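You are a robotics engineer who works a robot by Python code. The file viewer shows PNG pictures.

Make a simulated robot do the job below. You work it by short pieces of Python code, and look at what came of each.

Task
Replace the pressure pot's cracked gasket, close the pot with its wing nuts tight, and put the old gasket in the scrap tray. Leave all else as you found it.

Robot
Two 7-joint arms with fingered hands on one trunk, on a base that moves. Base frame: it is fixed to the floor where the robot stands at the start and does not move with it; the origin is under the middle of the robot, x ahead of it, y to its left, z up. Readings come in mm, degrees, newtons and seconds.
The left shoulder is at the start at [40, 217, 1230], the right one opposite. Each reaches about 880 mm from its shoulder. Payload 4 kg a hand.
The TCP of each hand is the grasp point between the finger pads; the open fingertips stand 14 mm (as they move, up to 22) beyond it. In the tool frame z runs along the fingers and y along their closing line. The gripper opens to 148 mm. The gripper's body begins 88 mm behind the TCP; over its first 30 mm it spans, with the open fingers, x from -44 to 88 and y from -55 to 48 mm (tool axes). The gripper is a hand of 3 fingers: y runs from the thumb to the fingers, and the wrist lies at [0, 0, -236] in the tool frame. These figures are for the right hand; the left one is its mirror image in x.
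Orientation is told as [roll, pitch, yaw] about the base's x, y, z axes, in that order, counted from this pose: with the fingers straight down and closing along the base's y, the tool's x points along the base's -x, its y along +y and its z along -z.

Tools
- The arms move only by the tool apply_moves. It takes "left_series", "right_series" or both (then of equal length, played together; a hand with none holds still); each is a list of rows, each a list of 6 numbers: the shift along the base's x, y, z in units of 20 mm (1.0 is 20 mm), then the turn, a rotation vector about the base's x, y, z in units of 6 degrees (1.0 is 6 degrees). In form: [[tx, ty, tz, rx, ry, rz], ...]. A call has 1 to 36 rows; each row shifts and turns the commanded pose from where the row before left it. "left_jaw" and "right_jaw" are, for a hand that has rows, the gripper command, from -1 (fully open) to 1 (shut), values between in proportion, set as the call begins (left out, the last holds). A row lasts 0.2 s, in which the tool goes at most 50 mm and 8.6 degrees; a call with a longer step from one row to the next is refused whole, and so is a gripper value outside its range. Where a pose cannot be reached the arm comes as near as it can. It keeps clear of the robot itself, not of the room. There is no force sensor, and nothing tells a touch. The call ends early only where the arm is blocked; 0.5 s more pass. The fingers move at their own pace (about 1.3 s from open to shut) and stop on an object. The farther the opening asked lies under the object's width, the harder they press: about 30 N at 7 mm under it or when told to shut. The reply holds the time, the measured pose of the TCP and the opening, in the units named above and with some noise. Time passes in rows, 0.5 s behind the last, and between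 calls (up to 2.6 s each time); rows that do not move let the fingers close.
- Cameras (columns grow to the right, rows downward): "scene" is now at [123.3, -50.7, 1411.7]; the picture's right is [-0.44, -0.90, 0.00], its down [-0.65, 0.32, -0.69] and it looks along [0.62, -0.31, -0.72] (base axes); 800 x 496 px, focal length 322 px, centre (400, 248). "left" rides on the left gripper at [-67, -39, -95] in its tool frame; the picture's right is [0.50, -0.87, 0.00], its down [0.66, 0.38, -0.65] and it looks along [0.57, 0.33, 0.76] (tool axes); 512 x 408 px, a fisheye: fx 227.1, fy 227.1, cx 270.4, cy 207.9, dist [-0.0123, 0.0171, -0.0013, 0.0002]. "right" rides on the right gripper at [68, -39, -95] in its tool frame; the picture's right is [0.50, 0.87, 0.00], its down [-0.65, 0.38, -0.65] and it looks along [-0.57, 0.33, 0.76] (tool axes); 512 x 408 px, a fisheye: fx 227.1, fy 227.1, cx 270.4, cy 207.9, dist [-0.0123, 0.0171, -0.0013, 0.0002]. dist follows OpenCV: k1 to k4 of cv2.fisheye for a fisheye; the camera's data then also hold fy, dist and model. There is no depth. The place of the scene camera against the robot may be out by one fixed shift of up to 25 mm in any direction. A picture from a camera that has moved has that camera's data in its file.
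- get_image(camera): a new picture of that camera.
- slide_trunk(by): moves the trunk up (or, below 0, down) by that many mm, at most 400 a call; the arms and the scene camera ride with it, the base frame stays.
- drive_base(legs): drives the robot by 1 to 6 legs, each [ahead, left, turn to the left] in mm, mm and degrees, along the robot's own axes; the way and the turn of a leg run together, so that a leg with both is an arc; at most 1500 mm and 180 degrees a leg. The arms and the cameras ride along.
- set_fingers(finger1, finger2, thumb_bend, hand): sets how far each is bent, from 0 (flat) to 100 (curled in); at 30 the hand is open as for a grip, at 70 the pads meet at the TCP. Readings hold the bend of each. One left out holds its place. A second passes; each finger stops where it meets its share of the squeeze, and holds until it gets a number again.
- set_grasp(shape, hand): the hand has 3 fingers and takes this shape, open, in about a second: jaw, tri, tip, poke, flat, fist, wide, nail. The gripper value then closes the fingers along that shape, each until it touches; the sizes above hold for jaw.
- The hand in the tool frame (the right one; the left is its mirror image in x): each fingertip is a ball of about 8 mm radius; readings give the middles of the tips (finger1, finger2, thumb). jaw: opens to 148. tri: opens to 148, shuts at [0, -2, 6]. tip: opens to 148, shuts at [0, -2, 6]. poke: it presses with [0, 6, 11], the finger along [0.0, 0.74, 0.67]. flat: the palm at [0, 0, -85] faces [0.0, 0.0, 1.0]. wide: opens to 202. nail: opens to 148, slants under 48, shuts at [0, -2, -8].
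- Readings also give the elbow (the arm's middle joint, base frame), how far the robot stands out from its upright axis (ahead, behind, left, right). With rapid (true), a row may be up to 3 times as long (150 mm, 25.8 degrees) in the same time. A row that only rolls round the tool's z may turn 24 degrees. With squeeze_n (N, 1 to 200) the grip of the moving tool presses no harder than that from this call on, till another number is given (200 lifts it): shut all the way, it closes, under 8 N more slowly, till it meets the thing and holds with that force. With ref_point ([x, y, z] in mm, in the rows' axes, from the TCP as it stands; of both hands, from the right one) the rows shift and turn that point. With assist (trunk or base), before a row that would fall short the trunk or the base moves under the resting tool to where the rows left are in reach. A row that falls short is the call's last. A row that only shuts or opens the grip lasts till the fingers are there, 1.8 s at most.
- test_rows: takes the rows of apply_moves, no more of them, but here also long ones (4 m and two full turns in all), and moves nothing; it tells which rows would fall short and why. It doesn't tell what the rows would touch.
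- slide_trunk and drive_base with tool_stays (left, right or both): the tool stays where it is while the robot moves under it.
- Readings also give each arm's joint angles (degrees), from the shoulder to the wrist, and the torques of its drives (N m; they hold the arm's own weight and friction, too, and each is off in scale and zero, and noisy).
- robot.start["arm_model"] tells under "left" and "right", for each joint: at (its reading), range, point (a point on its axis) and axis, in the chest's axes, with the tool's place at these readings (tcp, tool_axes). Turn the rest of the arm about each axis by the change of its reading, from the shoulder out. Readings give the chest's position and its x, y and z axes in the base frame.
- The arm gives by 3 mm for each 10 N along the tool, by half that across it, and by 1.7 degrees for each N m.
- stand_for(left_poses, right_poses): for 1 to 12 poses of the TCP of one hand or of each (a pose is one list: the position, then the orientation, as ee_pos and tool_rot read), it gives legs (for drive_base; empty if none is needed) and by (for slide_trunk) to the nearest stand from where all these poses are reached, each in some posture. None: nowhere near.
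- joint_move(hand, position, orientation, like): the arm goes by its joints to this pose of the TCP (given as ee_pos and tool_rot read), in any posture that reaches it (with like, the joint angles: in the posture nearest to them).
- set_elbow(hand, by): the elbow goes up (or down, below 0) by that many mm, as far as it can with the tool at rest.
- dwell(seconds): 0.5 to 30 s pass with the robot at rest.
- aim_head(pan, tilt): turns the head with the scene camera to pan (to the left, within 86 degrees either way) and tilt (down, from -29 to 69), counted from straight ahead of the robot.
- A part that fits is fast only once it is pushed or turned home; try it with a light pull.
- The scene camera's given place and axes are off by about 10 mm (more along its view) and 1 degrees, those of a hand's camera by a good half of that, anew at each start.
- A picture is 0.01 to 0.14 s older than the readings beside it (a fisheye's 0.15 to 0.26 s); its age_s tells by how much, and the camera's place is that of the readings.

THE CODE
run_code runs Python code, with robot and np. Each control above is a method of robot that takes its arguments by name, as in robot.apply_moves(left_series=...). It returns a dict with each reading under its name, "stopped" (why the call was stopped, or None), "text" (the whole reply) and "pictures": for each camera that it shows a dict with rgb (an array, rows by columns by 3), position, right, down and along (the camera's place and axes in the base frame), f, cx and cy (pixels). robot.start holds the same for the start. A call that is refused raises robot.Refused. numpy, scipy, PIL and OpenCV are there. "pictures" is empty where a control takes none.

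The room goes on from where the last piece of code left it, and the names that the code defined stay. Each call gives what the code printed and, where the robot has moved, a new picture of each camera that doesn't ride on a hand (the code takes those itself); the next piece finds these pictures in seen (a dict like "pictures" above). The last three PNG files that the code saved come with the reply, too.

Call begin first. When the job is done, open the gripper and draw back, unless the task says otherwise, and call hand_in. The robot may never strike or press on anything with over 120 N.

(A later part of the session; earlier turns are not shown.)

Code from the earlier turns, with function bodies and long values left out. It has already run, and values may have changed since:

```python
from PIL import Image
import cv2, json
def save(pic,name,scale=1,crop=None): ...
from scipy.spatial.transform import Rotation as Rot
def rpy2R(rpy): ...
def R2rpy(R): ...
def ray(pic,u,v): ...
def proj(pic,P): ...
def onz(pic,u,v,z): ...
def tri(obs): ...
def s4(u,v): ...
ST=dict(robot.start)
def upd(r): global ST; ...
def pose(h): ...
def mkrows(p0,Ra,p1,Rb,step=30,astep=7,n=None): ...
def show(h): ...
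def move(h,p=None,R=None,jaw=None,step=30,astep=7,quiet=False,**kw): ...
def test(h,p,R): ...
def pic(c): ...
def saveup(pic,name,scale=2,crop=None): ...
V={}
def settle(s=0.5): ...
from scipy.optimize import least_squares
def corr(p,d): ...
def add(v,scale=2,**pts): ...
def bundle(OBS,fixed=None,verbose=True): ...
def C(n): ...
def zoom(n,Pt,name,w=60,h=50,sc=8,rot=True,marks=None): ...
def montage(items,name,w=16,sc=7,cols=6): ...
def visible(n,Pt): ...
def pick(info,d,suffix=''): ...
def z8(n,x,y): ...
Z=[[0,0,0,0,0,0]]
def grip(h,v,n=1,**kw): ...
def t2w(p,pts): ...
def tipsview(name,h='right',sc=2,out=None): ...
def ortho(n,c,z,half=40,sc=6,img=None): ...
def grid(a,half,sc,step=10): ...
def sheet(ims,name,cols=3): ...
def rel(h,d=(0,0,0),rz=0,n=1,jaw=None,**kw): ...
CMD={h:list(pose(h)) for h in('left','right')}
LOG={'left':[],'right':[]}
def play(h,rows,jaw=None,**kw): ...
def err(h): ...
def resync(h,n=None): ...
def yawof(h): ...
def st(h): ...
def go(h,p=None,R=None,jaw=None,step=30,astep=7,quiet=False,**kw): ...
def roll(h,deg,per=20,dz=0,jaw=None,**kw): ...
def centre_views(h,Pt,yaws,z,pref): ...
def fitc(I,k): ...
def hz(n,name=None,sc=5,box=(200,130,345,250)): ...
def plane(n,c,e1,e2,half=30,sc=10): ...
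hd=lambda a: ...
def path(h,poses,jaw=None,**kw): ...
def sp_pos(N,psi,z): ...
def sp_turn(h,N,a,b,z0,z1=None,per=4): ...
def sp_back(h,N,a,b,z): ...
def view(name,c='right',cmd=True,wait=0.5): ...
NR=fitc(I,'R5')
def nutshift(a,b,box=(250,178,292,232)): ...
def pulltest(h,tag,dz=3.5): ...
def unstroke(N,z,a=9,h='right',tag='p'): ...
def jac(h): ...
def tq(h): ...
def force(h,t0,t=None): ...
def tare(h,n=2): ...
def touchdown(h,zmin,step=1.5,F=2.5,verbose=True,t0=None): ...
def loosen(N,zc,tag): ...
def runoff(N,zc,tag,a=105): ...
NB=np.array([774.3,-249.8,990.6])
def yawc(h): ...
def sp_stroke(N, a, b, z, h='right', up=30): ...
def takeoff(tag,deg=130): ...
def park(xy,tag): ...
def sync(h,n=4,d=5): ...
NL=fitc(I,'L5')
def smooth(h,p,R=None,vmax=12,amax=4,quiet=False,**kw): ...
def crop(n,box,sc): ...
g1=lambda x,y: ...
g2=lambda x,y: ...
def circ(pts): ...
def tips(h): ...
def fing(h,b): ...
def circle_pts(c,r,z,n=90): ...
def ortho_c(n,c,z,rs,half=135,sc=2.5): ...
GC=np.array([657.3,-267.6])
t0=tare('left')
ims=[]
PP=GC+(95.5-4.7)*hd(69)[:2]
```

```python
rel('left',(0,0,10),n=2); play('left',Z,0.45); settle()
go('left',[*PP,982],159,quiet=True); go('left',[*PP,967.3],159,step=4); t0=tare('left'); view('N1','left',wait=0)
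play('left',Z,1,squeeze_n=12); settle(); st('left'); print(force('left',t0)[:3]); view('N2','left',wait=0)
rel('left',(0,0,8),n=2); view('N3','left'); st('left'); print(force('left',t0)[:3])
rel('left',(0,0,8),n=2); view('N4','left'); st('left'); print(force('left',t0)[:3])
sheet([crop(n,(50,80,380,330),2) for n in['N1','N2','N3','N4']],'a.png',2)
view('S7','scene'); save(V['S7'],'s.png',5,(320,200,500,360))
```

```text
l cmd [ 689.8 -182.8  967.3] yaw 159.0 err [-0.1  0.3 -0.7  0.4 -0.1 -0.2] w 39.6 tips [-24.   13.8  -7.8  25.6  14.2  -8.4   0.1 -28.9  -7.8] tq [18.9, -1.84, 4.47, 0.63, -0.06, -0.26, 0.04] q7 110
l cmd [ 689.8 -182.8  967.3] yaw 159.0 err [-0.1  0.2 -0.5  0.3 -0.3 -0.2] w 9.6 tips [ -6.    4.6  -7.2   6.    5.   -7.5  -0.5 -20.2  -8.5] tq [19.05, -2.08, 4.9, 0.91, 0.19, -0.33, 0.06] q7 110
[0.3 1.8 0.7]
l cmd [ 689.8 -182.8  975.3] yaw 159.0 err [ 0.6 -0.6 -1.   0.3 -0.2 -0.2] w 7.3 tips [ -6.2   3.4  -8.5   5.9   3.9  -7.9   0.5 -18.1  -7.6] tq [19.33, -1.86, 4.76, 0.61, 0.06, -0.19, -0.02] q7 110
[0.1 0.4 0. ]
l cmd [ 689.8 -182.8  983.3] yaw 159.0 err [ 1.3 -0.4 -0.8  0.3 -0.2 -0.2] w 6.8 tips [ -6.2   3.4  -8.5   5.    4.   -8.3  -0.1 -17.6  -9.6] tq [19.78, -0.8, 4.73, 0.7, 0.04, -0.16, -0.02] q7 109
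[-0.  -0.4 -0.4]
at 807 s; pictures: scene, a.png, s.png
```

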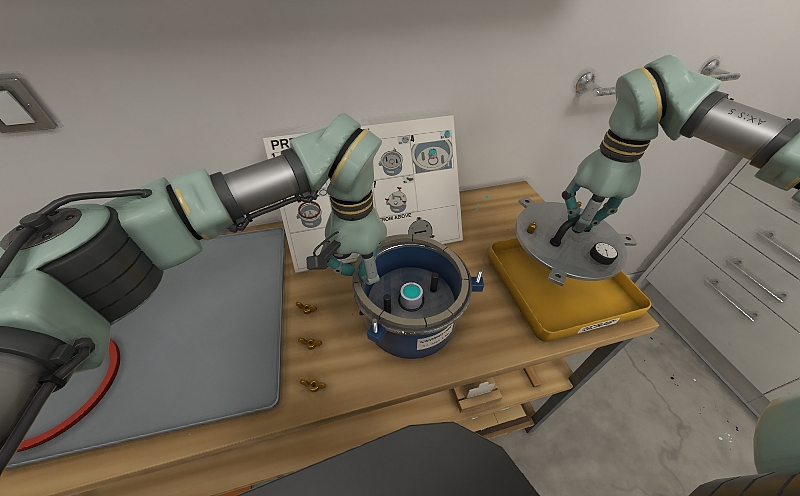

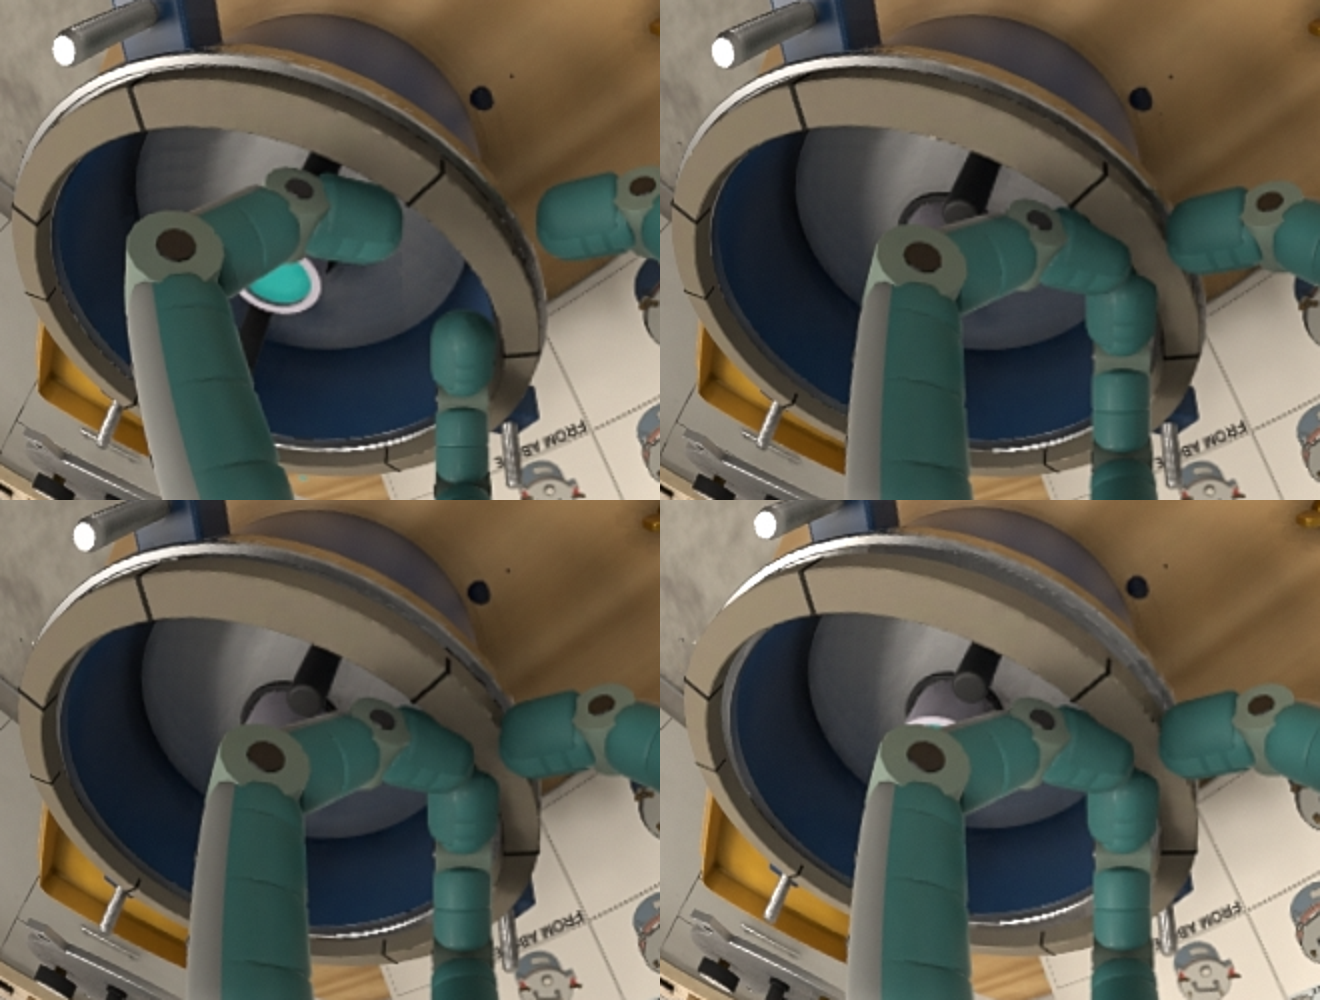

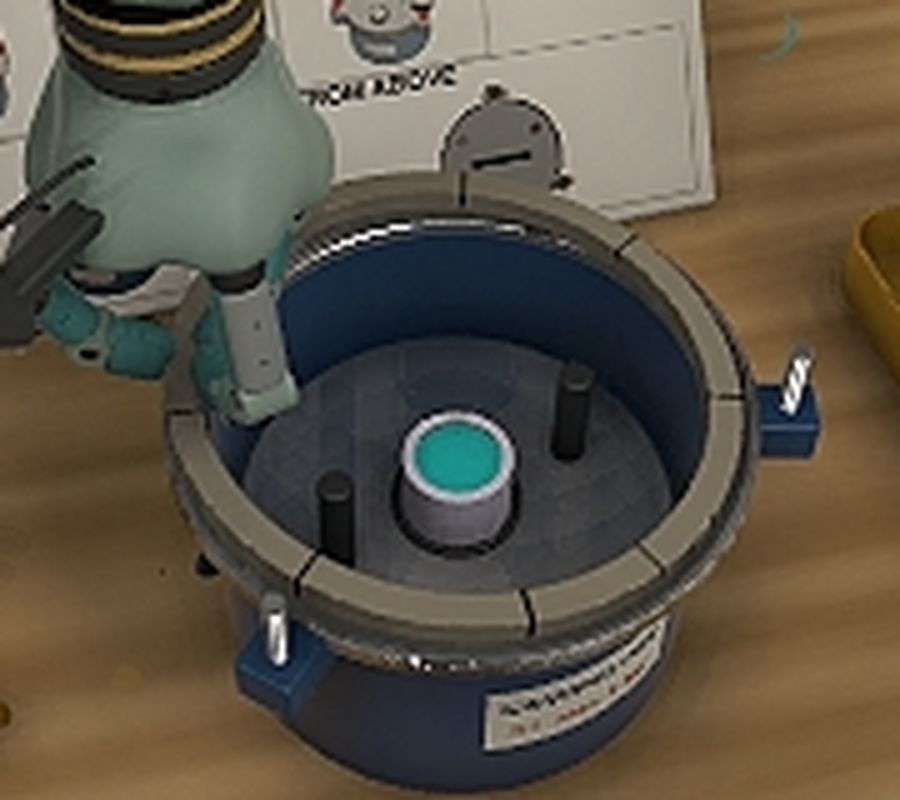

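```python
ims=[]
for i in range(3):
    rel('left',(0,0,8),n=2); view('N%d'%(5+i),'left'); print(np.array(ST['left_fingertips']).ravel(),force('left',t0)[:3])
    view('S7','scene',wait=0); ims.append(np.hstack([crop('N%d'%(5+i),(50,80,380,330),1.6),crop('S7',(320,200,500,360),2.5)]))
sheet(ims,'a.png',1)
```

```text
[ -6.2   3.4  -8.5   5.    4.   -8.3  -0.1 -17.6  -9.6] [-0.   0.2 -0.2]
[ -6.2   3.4  -8.5   5.    4.   -8.3  -0.1 -17.6  -9.6] [-0.2 -0.2 -1.2]
[ -6.2   3.4  -8.5   5.    4.   -8.3  -0.1 -17.6  -9.6] [-0.2 -0.2 -0.1]
at 811 s; pictures: scene, a.png
```

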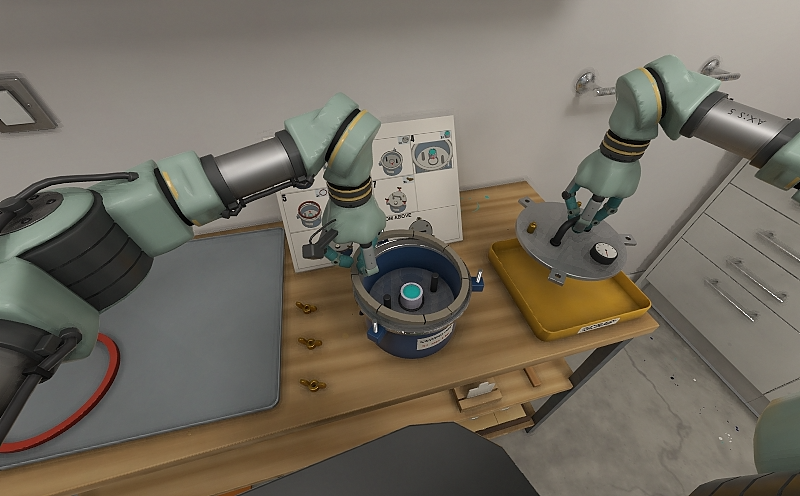

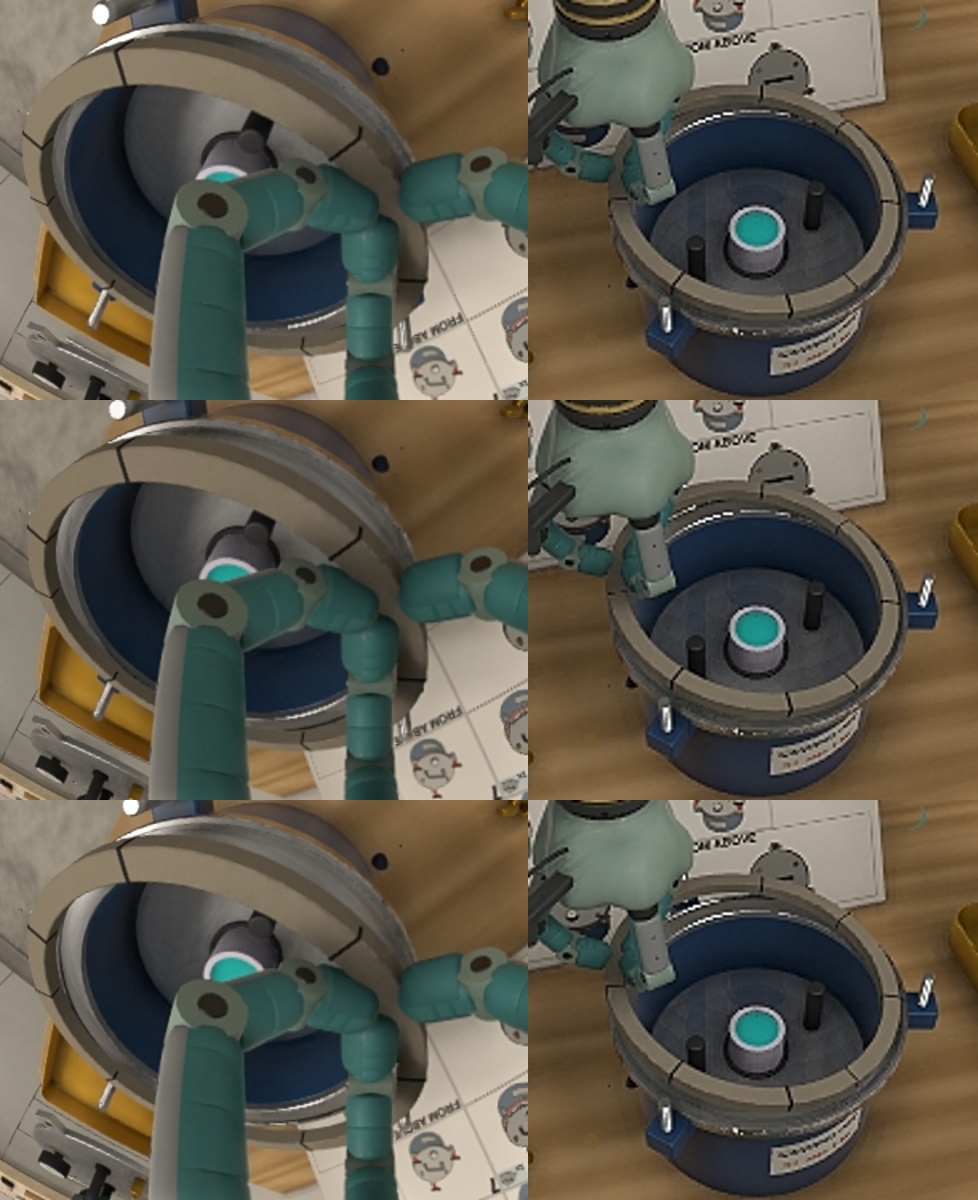

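```python
smooth('left',[*PP,1062],vmax=15,quiet=True); view('N8','left',wait=0)
OG=np.array([698.,130.]); q=OG+90.8*hd(69)[:2]
smooth('left',[q[0],q[1]-40,1050],vmax=30,quiet=True)
smooth('left',[*q,905],vmax=25); view('N9','left')
sheet([crop(n,(50,80,380,330),2) for n in['N7','N8','N9']],'a.png',2)
upd(robot.aim_head(pan=15,tilt=48))
```

```text
l cmd [730.5 214.8 905. ] yaw 159.0 err [ 1.8  0.6 -0.2  0.1 -0.1  0.3] w 6.7 tips [ -6.2   3.4  -8.5   5.    4.   -8.3   0.1 -18.3  -8.8] tq [17.17, 1.93, 5.38, 0.59, -0.02, -0.28, -0.04] q7 82
at 821 s; pictures: scene, a.png
```

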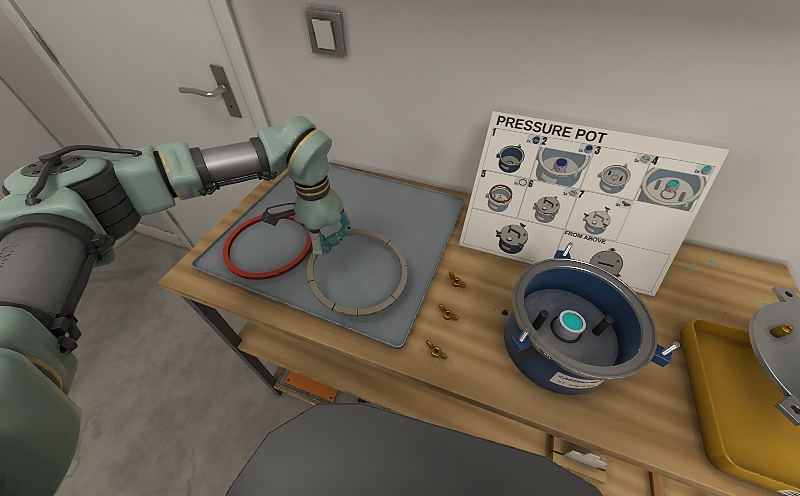

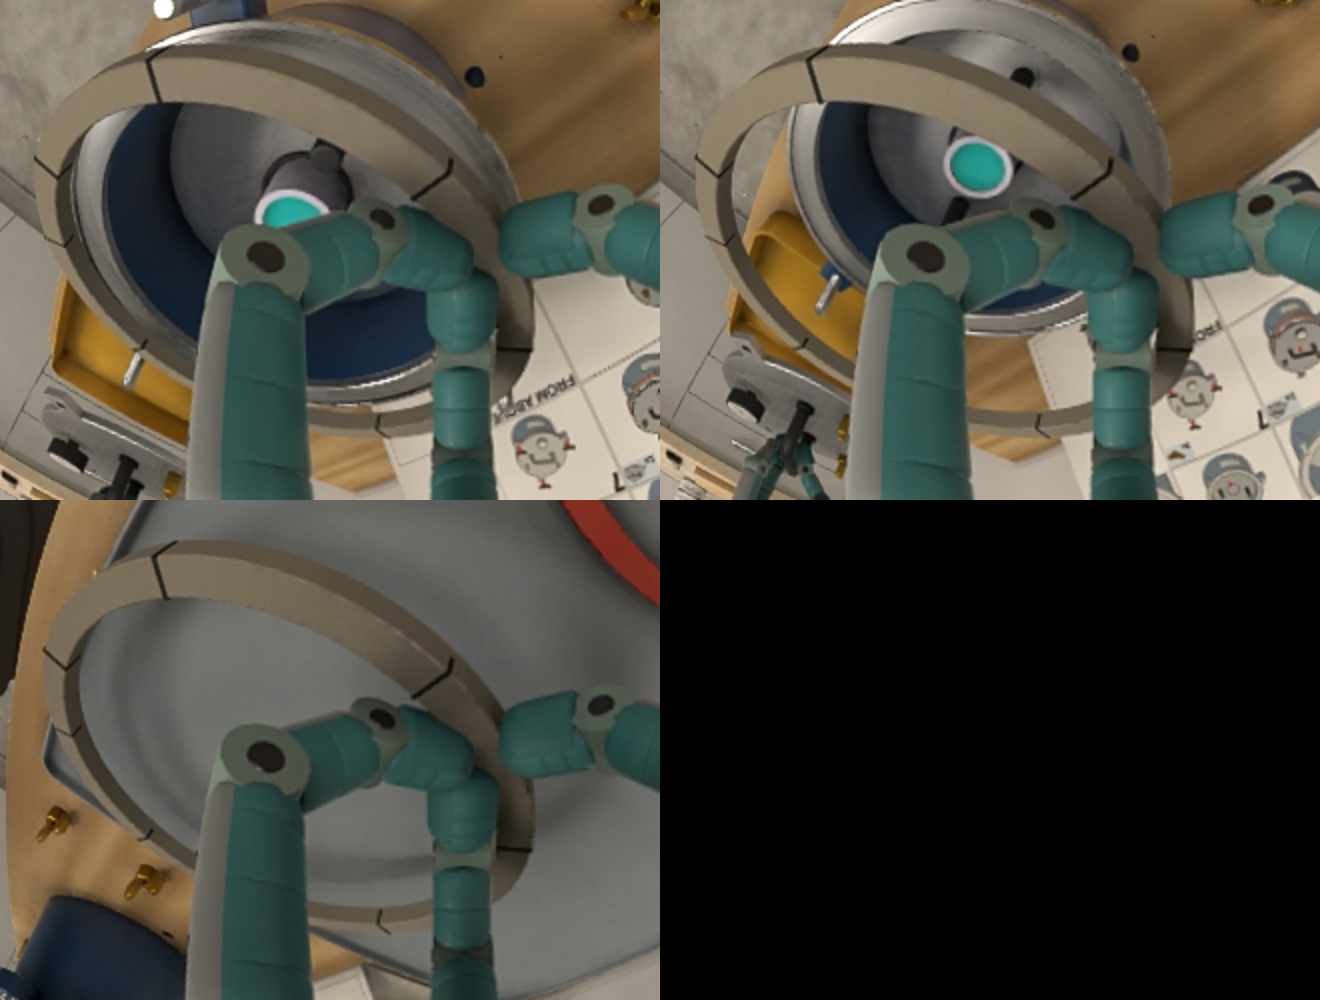

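```python
go('left',[*q,856],159,step=10)
touchdown('left',836,F=2.6); ZM=CMD['left'][0][2]+1.3+np.mean([e[2] for e in LOG['left'][-6:-2]]); print('mat contact',ZM)
rel('left',(0,0,1.5)); play('left',Z,0.4); view('N10','left')
rel('left',(0,0,60),n=4); view('N11','left')
save(V['N10'],'a.png',1.5); save(V['N11'],'b.png',1.5)
```

```text
l cmd [730.5 214.8 856. ] yaw 159.0 err [ 1.5  0.8 -1.  -0.1  0.   0.3] w 6.1 tips [ -6.2   3.4  -8.5   5.    4.   -8.3   0.1 -18.3  -8.8] tq [17.04, 1.97, 4.92, 0.94, -0.2, -0.21, 0.06] q7 82
z 853.0 F [0.1 1.  0.4] ez -0.9
z 851.5 F [-0.5  1.1  0.9] ez 1.1
z 850.0 F [-0.6  1.   0.9] ez 0.1
z 848.5 F [-0.5  1.   1.1] ez 0.2
z 847.0 F [-0.2  0.9  1.2] ez 0.2
z 845.5 F [-1.4  1.4  2.1] ez 1.7
z 844.0 F [-0.1  1.3  5.3] ez 2.8
mat contact 845.7
at 833 s; pictures: scene, a.png, b.png
```

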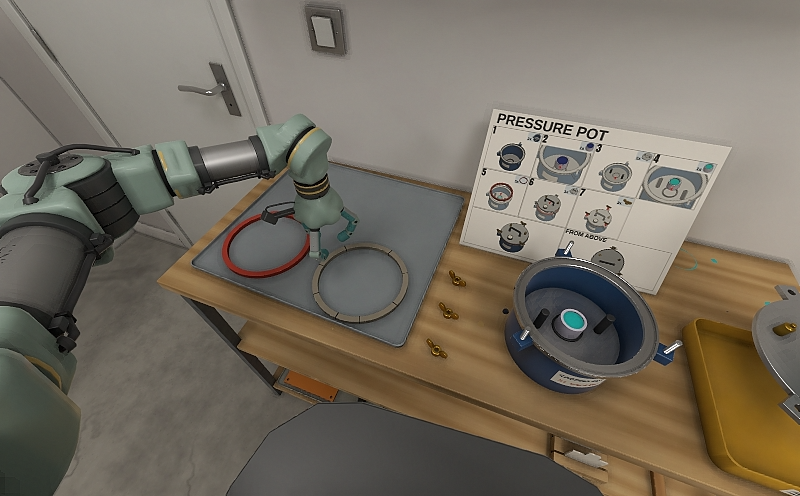

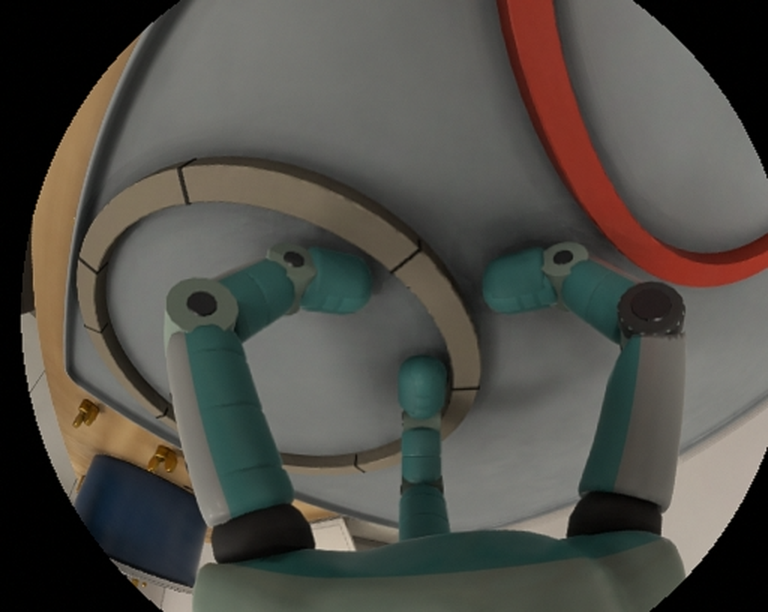

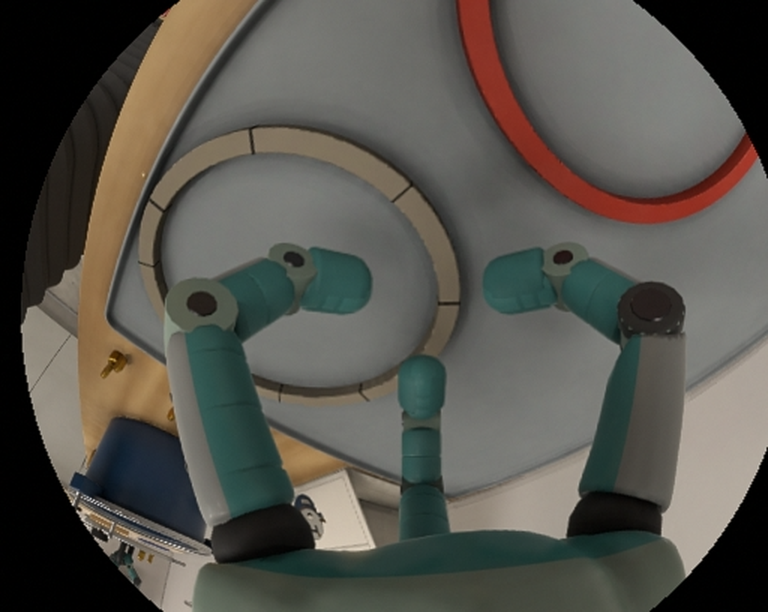

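```python
go('left',[742,370,950],100,step=25); sync('left',4); view('W0','left')
roll('left',-61); view('W1','left')
def ringfit(names,mask_fn,x0,zb):
    # fit centre, radii, height to the ring's silhouette edges
    data=[]
    for n in names:
        m=mask_fn(V[n]['rgb']); c=C(n)
        e=(m.astype(np.uint8)-cv2.erode(m.astype(np.uint8),np.ones((3,3),np.uint8)))>0
        ys,xs=np.nonzero(e); D_=np.array([ray(c,x+.5,y+.5)[1] for x,y in zip(xs,ys)]); data.append((c['position'],D_))
    def res(x):
        out=[]
        for o,D_ in data:
            rr=[np.linalg.norm((o+D_*((z-o[2])/D_[:,2])[:,None])[:,:2]-x[:2],axis=1) for z in(zb,zb+x[4])]
            a=np.minimum(*rr)-x[3]; b=np.maximum(*rr)-x[2]
            out.append(np.where(np.abs(a)<np.abs(b),a,b))
        return np.concatenate(out)
    s=least_squares(res,x0,loss='cauchy',f_scale=1.0); print('ring',np.round(s.x,1).tolist(),'med',np.median(np.abs(res(s.x))).round(2),len(res(s.x))); return s.x
def red(im):
    im=im.astype(float); return (im[...,0]>1.9*im[...,1])&(im[...,0]>1.9*im[...,2])&(im[...,0]>35)
for zb in(841,844,846): x=ringfit(['W0','W1'],red,[742,390,89.5,101.5,7],zb)
sheet([ortho_c(n,x[:2],846+x[4],x[2:4]) for n in['W0','W1']],'o.png',2)
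```

```text
l cmd [742. 370. 950.] yaw 100.0 err [-1.3  0.8  0.8 -0.1 -0.1  0.1] w 46.5 tips [-25.2  15.3  -8.6  26.4  15.4  -7.4  -0.5 -31.3  -8.7] tq [16.65, 0.39, 4.75, -0.15, -0.09, -0.27, -0.02] q7 -2
resync left [0.02, -0.65, -1.3, -0.06, -0.21, 0.2]
ring [743.9, 382.8, 91.4, 103.0, 3.8] med 0.42 2611
ring [743.5, 382.6, 92.2, 103.5, -5.3] med 0.39 2611
ring [743.9, 382.8, 91.8, 102.6, -6.3] med 0.42 2611
at 840 s; pictures: scene, o.png
```

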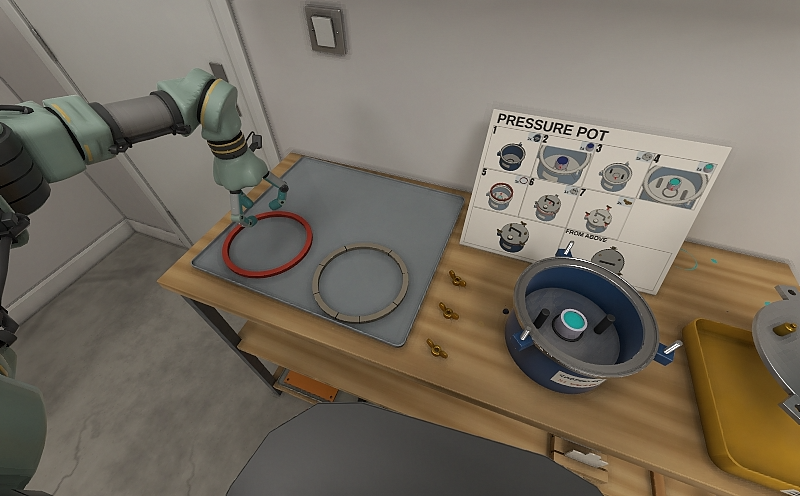

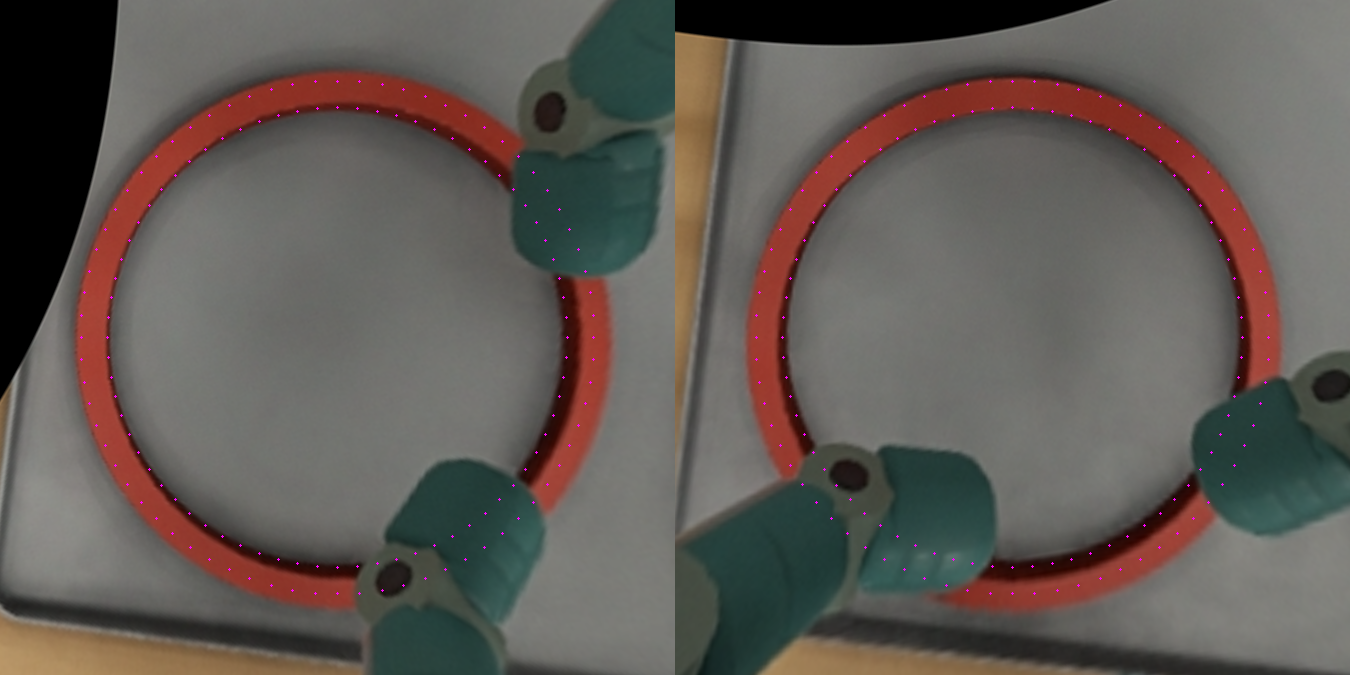

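```python
NG=np.array([743.8,382.7]); q=NG+90.0*hd(309)[:2]
play('left',Z,0.45)
go('left',[*q,900],39,step=20); go('left',[*q,857],39,step=10); view('W2','left')
touchdown('left',838,F=2.3); print(np.mean([e[2] for e in LOG['left'][-7:-2]]))
save(V['W2'],'a.png',1.5)
```

```text
l cmd [800.4 312.8 900. ] yaw 39.0 err [ 1.6 -1.3 -0.3 -0.3  0.2  0. ] w 41.0 tips [-26.1  14.8  -8.3  25.2  14.1  -7.7   0.4 -28.   -8.2] tq [19.17, 1.16, 4.28, -0.18, -0.07, -0.34, 0.04] q7 -62
l cmd [800.4 312.8 857. ] yaw 39.0 err [ 1.9  0.1  0.4 -0.3  0.2  0. ] w 41.0 tips [-26.1  14.8  -8.3  25.2  14.1  -7.7   0.4 -28.   -8.2] tq [19.08, 1.4, 3.83, -0.33, 0.01, -0.32, 0.04] q7 -62
z 854.0 F [ 0.2 -0.3  0.2] ez -0.3
z 852.5 F [-0.6  0.3  0.8] ez 0.1
z 851.0 F [-0.4 -0.2  0.8] ez 2.0
z 849.5 F [-0.5  0.1  1.1] ez 1.6
z 848.0 F [-0.5  0.2  0.5] ez -0.3
z 846.5 F [-0.4  0.1  0.9] ez 1.0
z 845.0 F [-0.4  0.3  1.1] ez 0.2
z 843.5 F [-0.5  0.2  1.3] ez 0.3
z 842.0 F [-0.5  0.5  3.6] ez 1.5
0.9000000000001365
at 851 s; pictures: scene, a.png
```

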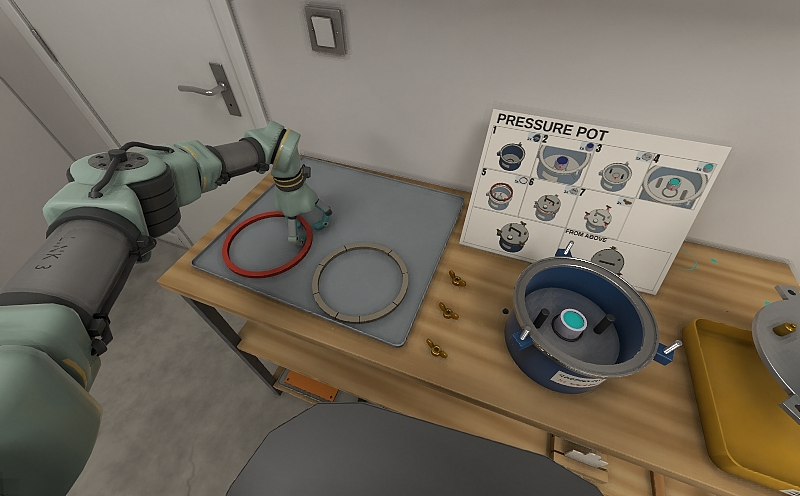

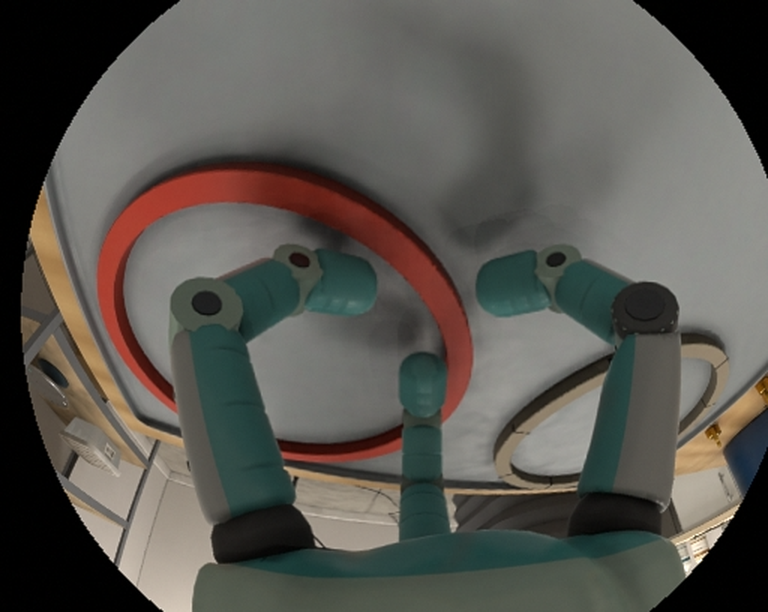

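```python
rel('left',(0,0,1.5)); view('W3','left',wait=0)
play('left',Z,1,squeeze_n=12); settle(); st('left'); view('W4','left',wait=0)
ims=[crop('W4',(50,80,380,330),1.3)]
for i in range(5):
    rel('left',(0,0,12),n=2); view('W%d'%(5+i),'left',wait=0); print(ST['left_grip_width'],np.array(ST['left_fingertips']).ravel()); ims.append(crop('W%d'%(5+i),(50,80,380,330),1.3))
sheet(ims,'a.png',3)
```

```text
l cmd [800.4 312.8 843.5] yaw 39.0 err [ 2.   0.5 -0.4 -0.3  0.2  0. ] w 9.5 tips [ -7.    4.   -7.1   7.4   3.9  -7.5   0.3 -20.9  -8.6] tq [18.71, 0.85, 3.31, -0.03, 0.25, -0.18, -0.07] q7 -63
8.3 [ -6.1   5.2  -8.7   5.6   4.7  -9.5   0.  -17.1  -7.9]
8.3 [ -6.1   5.2  -8.7   5.6   4.7  -9.5   0.  -17.1  -7.9]
8.3 [ -6.1   5.2  -8.7   5.6   4.7  -9.5   0.  -17.1  -7.9]
8.3 [ -6.1   5.2  -8.7   5.6   4.7  -9.5   0.  -17.1  -7.9]
8.3 [ -6.1   5.2  -8.7   5.6   4.7  -9.5   0.  -17.1  -7.9]
at 859 s; pictures: scene, a.png
```

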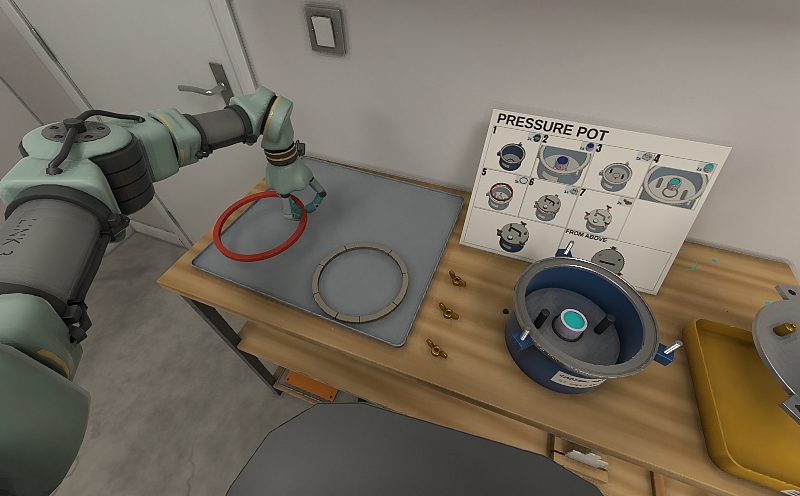

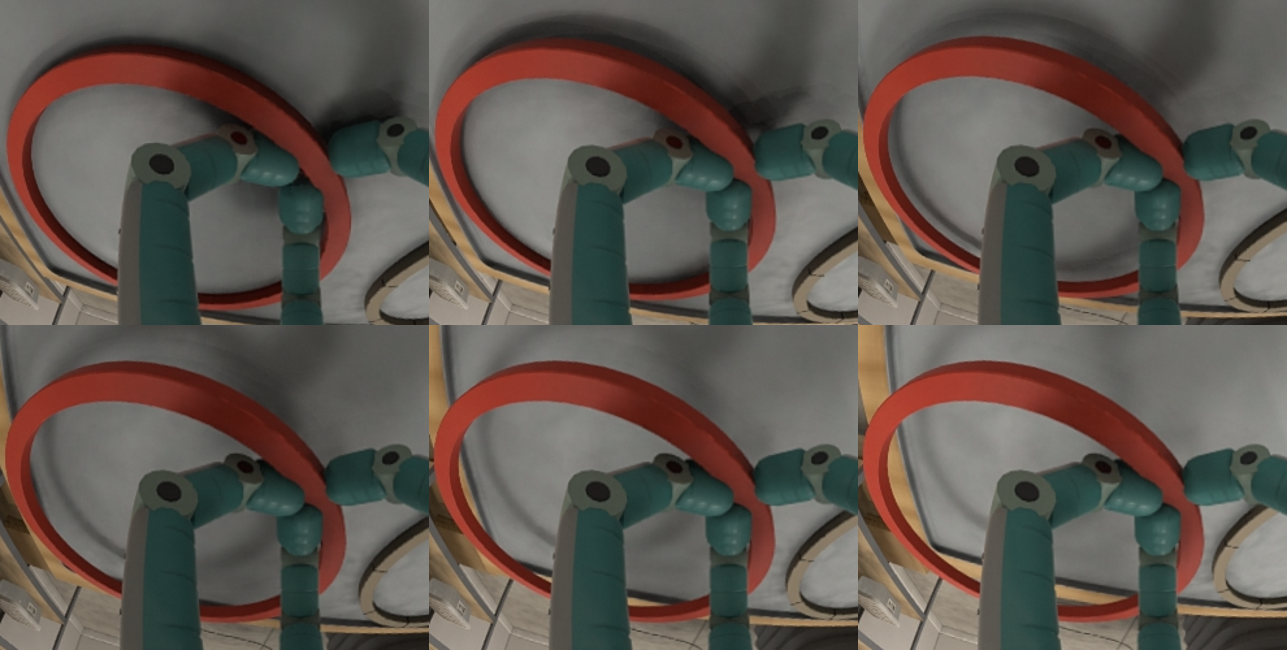

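```python
smooth('left',[780,290,960],vmax=25,quiet=True)
smooth('left',[700,200,1055],159,vmax=25,amax=7,quiet=True)
smooth('left',[*PP,1055],159,vmax=30); sync('left',4,3); view('W10','left')
def ring6(n,x0,mask_fn=red,ri=90.3,ro=101.8,H=8.0,free=False,maskout=None):
    m=mask_fn(V[n]['rgb']); c=C(n); im=V[n]['rgb'].astype(float)
    e=(m.astype(np.uint8)-cv2.erode(m.astype(np.uint8),np.array([[0,1,0],[1,1,1],[0,1,0]],np.uint8)))>0
    green=cv2.dilate(((im[...,1]>im[...,0]*1.08)).astype(np.uint8),np.ones((5,5),np.uint8))>0
    ys,xs=np.nonzero(e&~green); D_=np.array([ray(c,x+.5,y+.5)[1] for x,y in zip(xs,ys)]); o=c['position']
    def res(x):
        Rr=Rot.from_rotvec([x[3],x[4],0],degrees=True).as_matrix(); ol=(o-x[:3])@Rr; Dl=D_@Rr
        a_,b_,h_=(x[5],x[6],x[7]) if free else (ri,ro,H)
        rr=[np.linalg.norm((ol+Dl*((z-ol[2])/Dl[:,2])[:,None])[:,:2],axis=1) for z in(0,h_)]
        a=np.minimum(*rr)-b_; b=np.maximum(*rr)-a_
        dist=np.abs(ol[2]/Dl[:,2]); w=227/dist*np.abs(Dl[:,2])**0.5
        r=np.where(np.abs(a)<np.abs(b),a,b)*w
        return np.r_[r,(x[6]-ro)*30] if free else r
    s=least_squares(res,list(x0)+([ri,ro,H] if free else []),loss='cauchy',f_scale=1.0)
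    print(n,'ring centre(bottom)/tilt',np.round(s.x,1).tolist(),'med',np.median(np.abs(res(s.x))).round(2),len(xs)); return s.x
x=ring6('W4',[743.8,382.7,843,0,0],free=True)
x=ring6('W10',[*GC,1045,4,-2],free=True)
save(V['W10'],'a.png',2)
upd(robot.aim_head(pan=-20,tilt=45))
```

```text
l cmd [ 689.8 -182.8 1055. ] yaw 159.0 err [-0.6 -0.7  1.7 -0.1 -0.1 -0.3] w 8.0 tips [ -6.1   5.2  -8.7   5.6   4.7  -9.5   0.  -17.1  -7.9] tq [19.67, 0.21, 5.04, 0.41, -0.01, -0.21, 0.02] q7 105
resync left [0.06, -1.09, 0.73, -0.17, -0.15, -0.3]
W4 ring centre(bottom)/tilt [744.8, 381.0, 841.5, -0.1, 0.2, 90.1, 101.8, 6.3] med 0.41 1009
W10 ring centre(bottom)/tilt [651.9, -263.1, 1045.4, 4.7, 0.5, 90.5, 101.8, 8.4] med 0.41 950
at 875 s; pictures: scene, a.png
```

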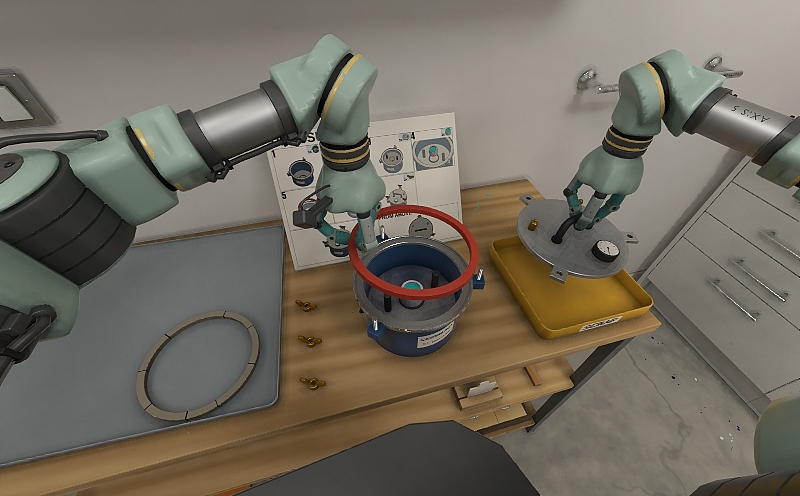

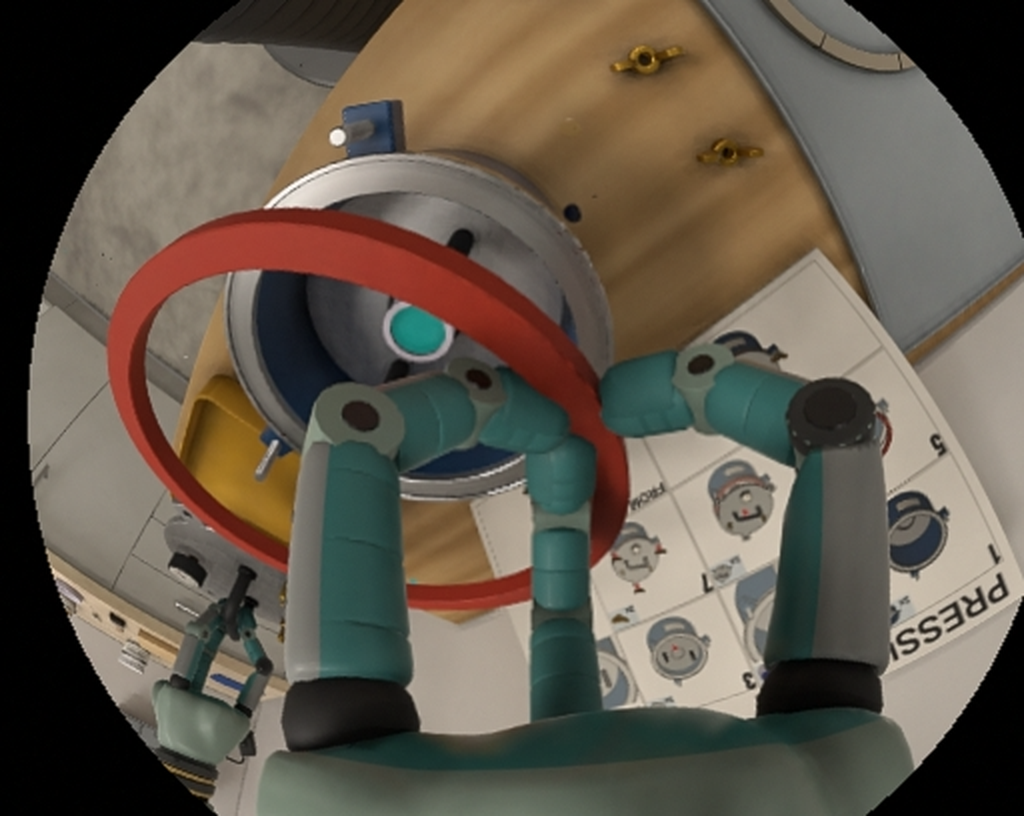

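```python
def place_ring(x,target,level=True):
    p,R=CMD['left']; dR=Rot.from_rotvec([-x[3],-x[4],0],degrees=True).as_matrix() if level else np.eye(3)
    smooth('left',np.array(target)+dR@(p-x[:3]),dR@R,vmax=10,amax=2)
place_ring(x,[*GC,1005]); view('W11','left'); x=ring6('W11',[*GC,1005,0,0],H=7.5)
place_ring(x,[*GC,980]); view('W12','left'); x=ring6('W12',[*GC,980,0,0],H=7.5)
def overlay(n,circles,sc=3,box=(40,40,380,330),pts=None):
    a=crop(n,box,sc).copy(); c=C(n)
    for cc,r,z in circles:
        for q in proj(c,circle_pts(cc,r,z,120)): cv2.circle(a,(int((q[0]-box[0])*sc),int((q[1]-box[1])*sc)),1,(0,255,255),-1)
    if pts is not None:
        for q in proj(c,np.array(pts)): cv2.circle(a,(int((q[0]-box[0])*sc),int((q[1]-box[1])*sc)),2,(255,0,255),-1)
    return a
Image.fromarray(overlay('W12',[(GC,105,964)],sc=4,pts=[NL,NR,NB])).save('a.png')
Image.fromarray(overlay('N1',[(GC,105,964)],sc=4,pts=[NL,NR,NB])).save('b.png')
```

```text
l cmd [ 695.3 -187.8 1009.2] yaw 158.8 err [ 1.2  2.   0.6  0.3  0.1 -0.1] w 7.9 tips [ -6.1   5.2  -8.7   5.6   4.7  -9.5   0.  -17.1  -7.9] tq [19.18, -0.33, 5.08, 0.91, -0.03, -0.32, 0.06] q7 108
W11 ring centre(bottom)/tilt [657.1, -267.1, 1005.5, 0.2, 0.1] med 0.53 1014
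l cmd [ 695.5 -188.4  983.5] yaw 158.8 err [-0.3 -0.1  0.7  0.1 -0.3  0. ] w 7.9 tips [ -6.1   5.2  -8.7   5.6   4.7  -9.5   0.  -17.1  -7.9] tq [19.87, -0.86, 5.19, 0.66, 0.17, -0.26, -0.03] q7 110
W12 ring centre(bottom)/tilt [657.2, -267.6, 979.9, -0.1, -0.1] med 0.58 1032
at 879 s; pictures: scene, a.png, b.png
```

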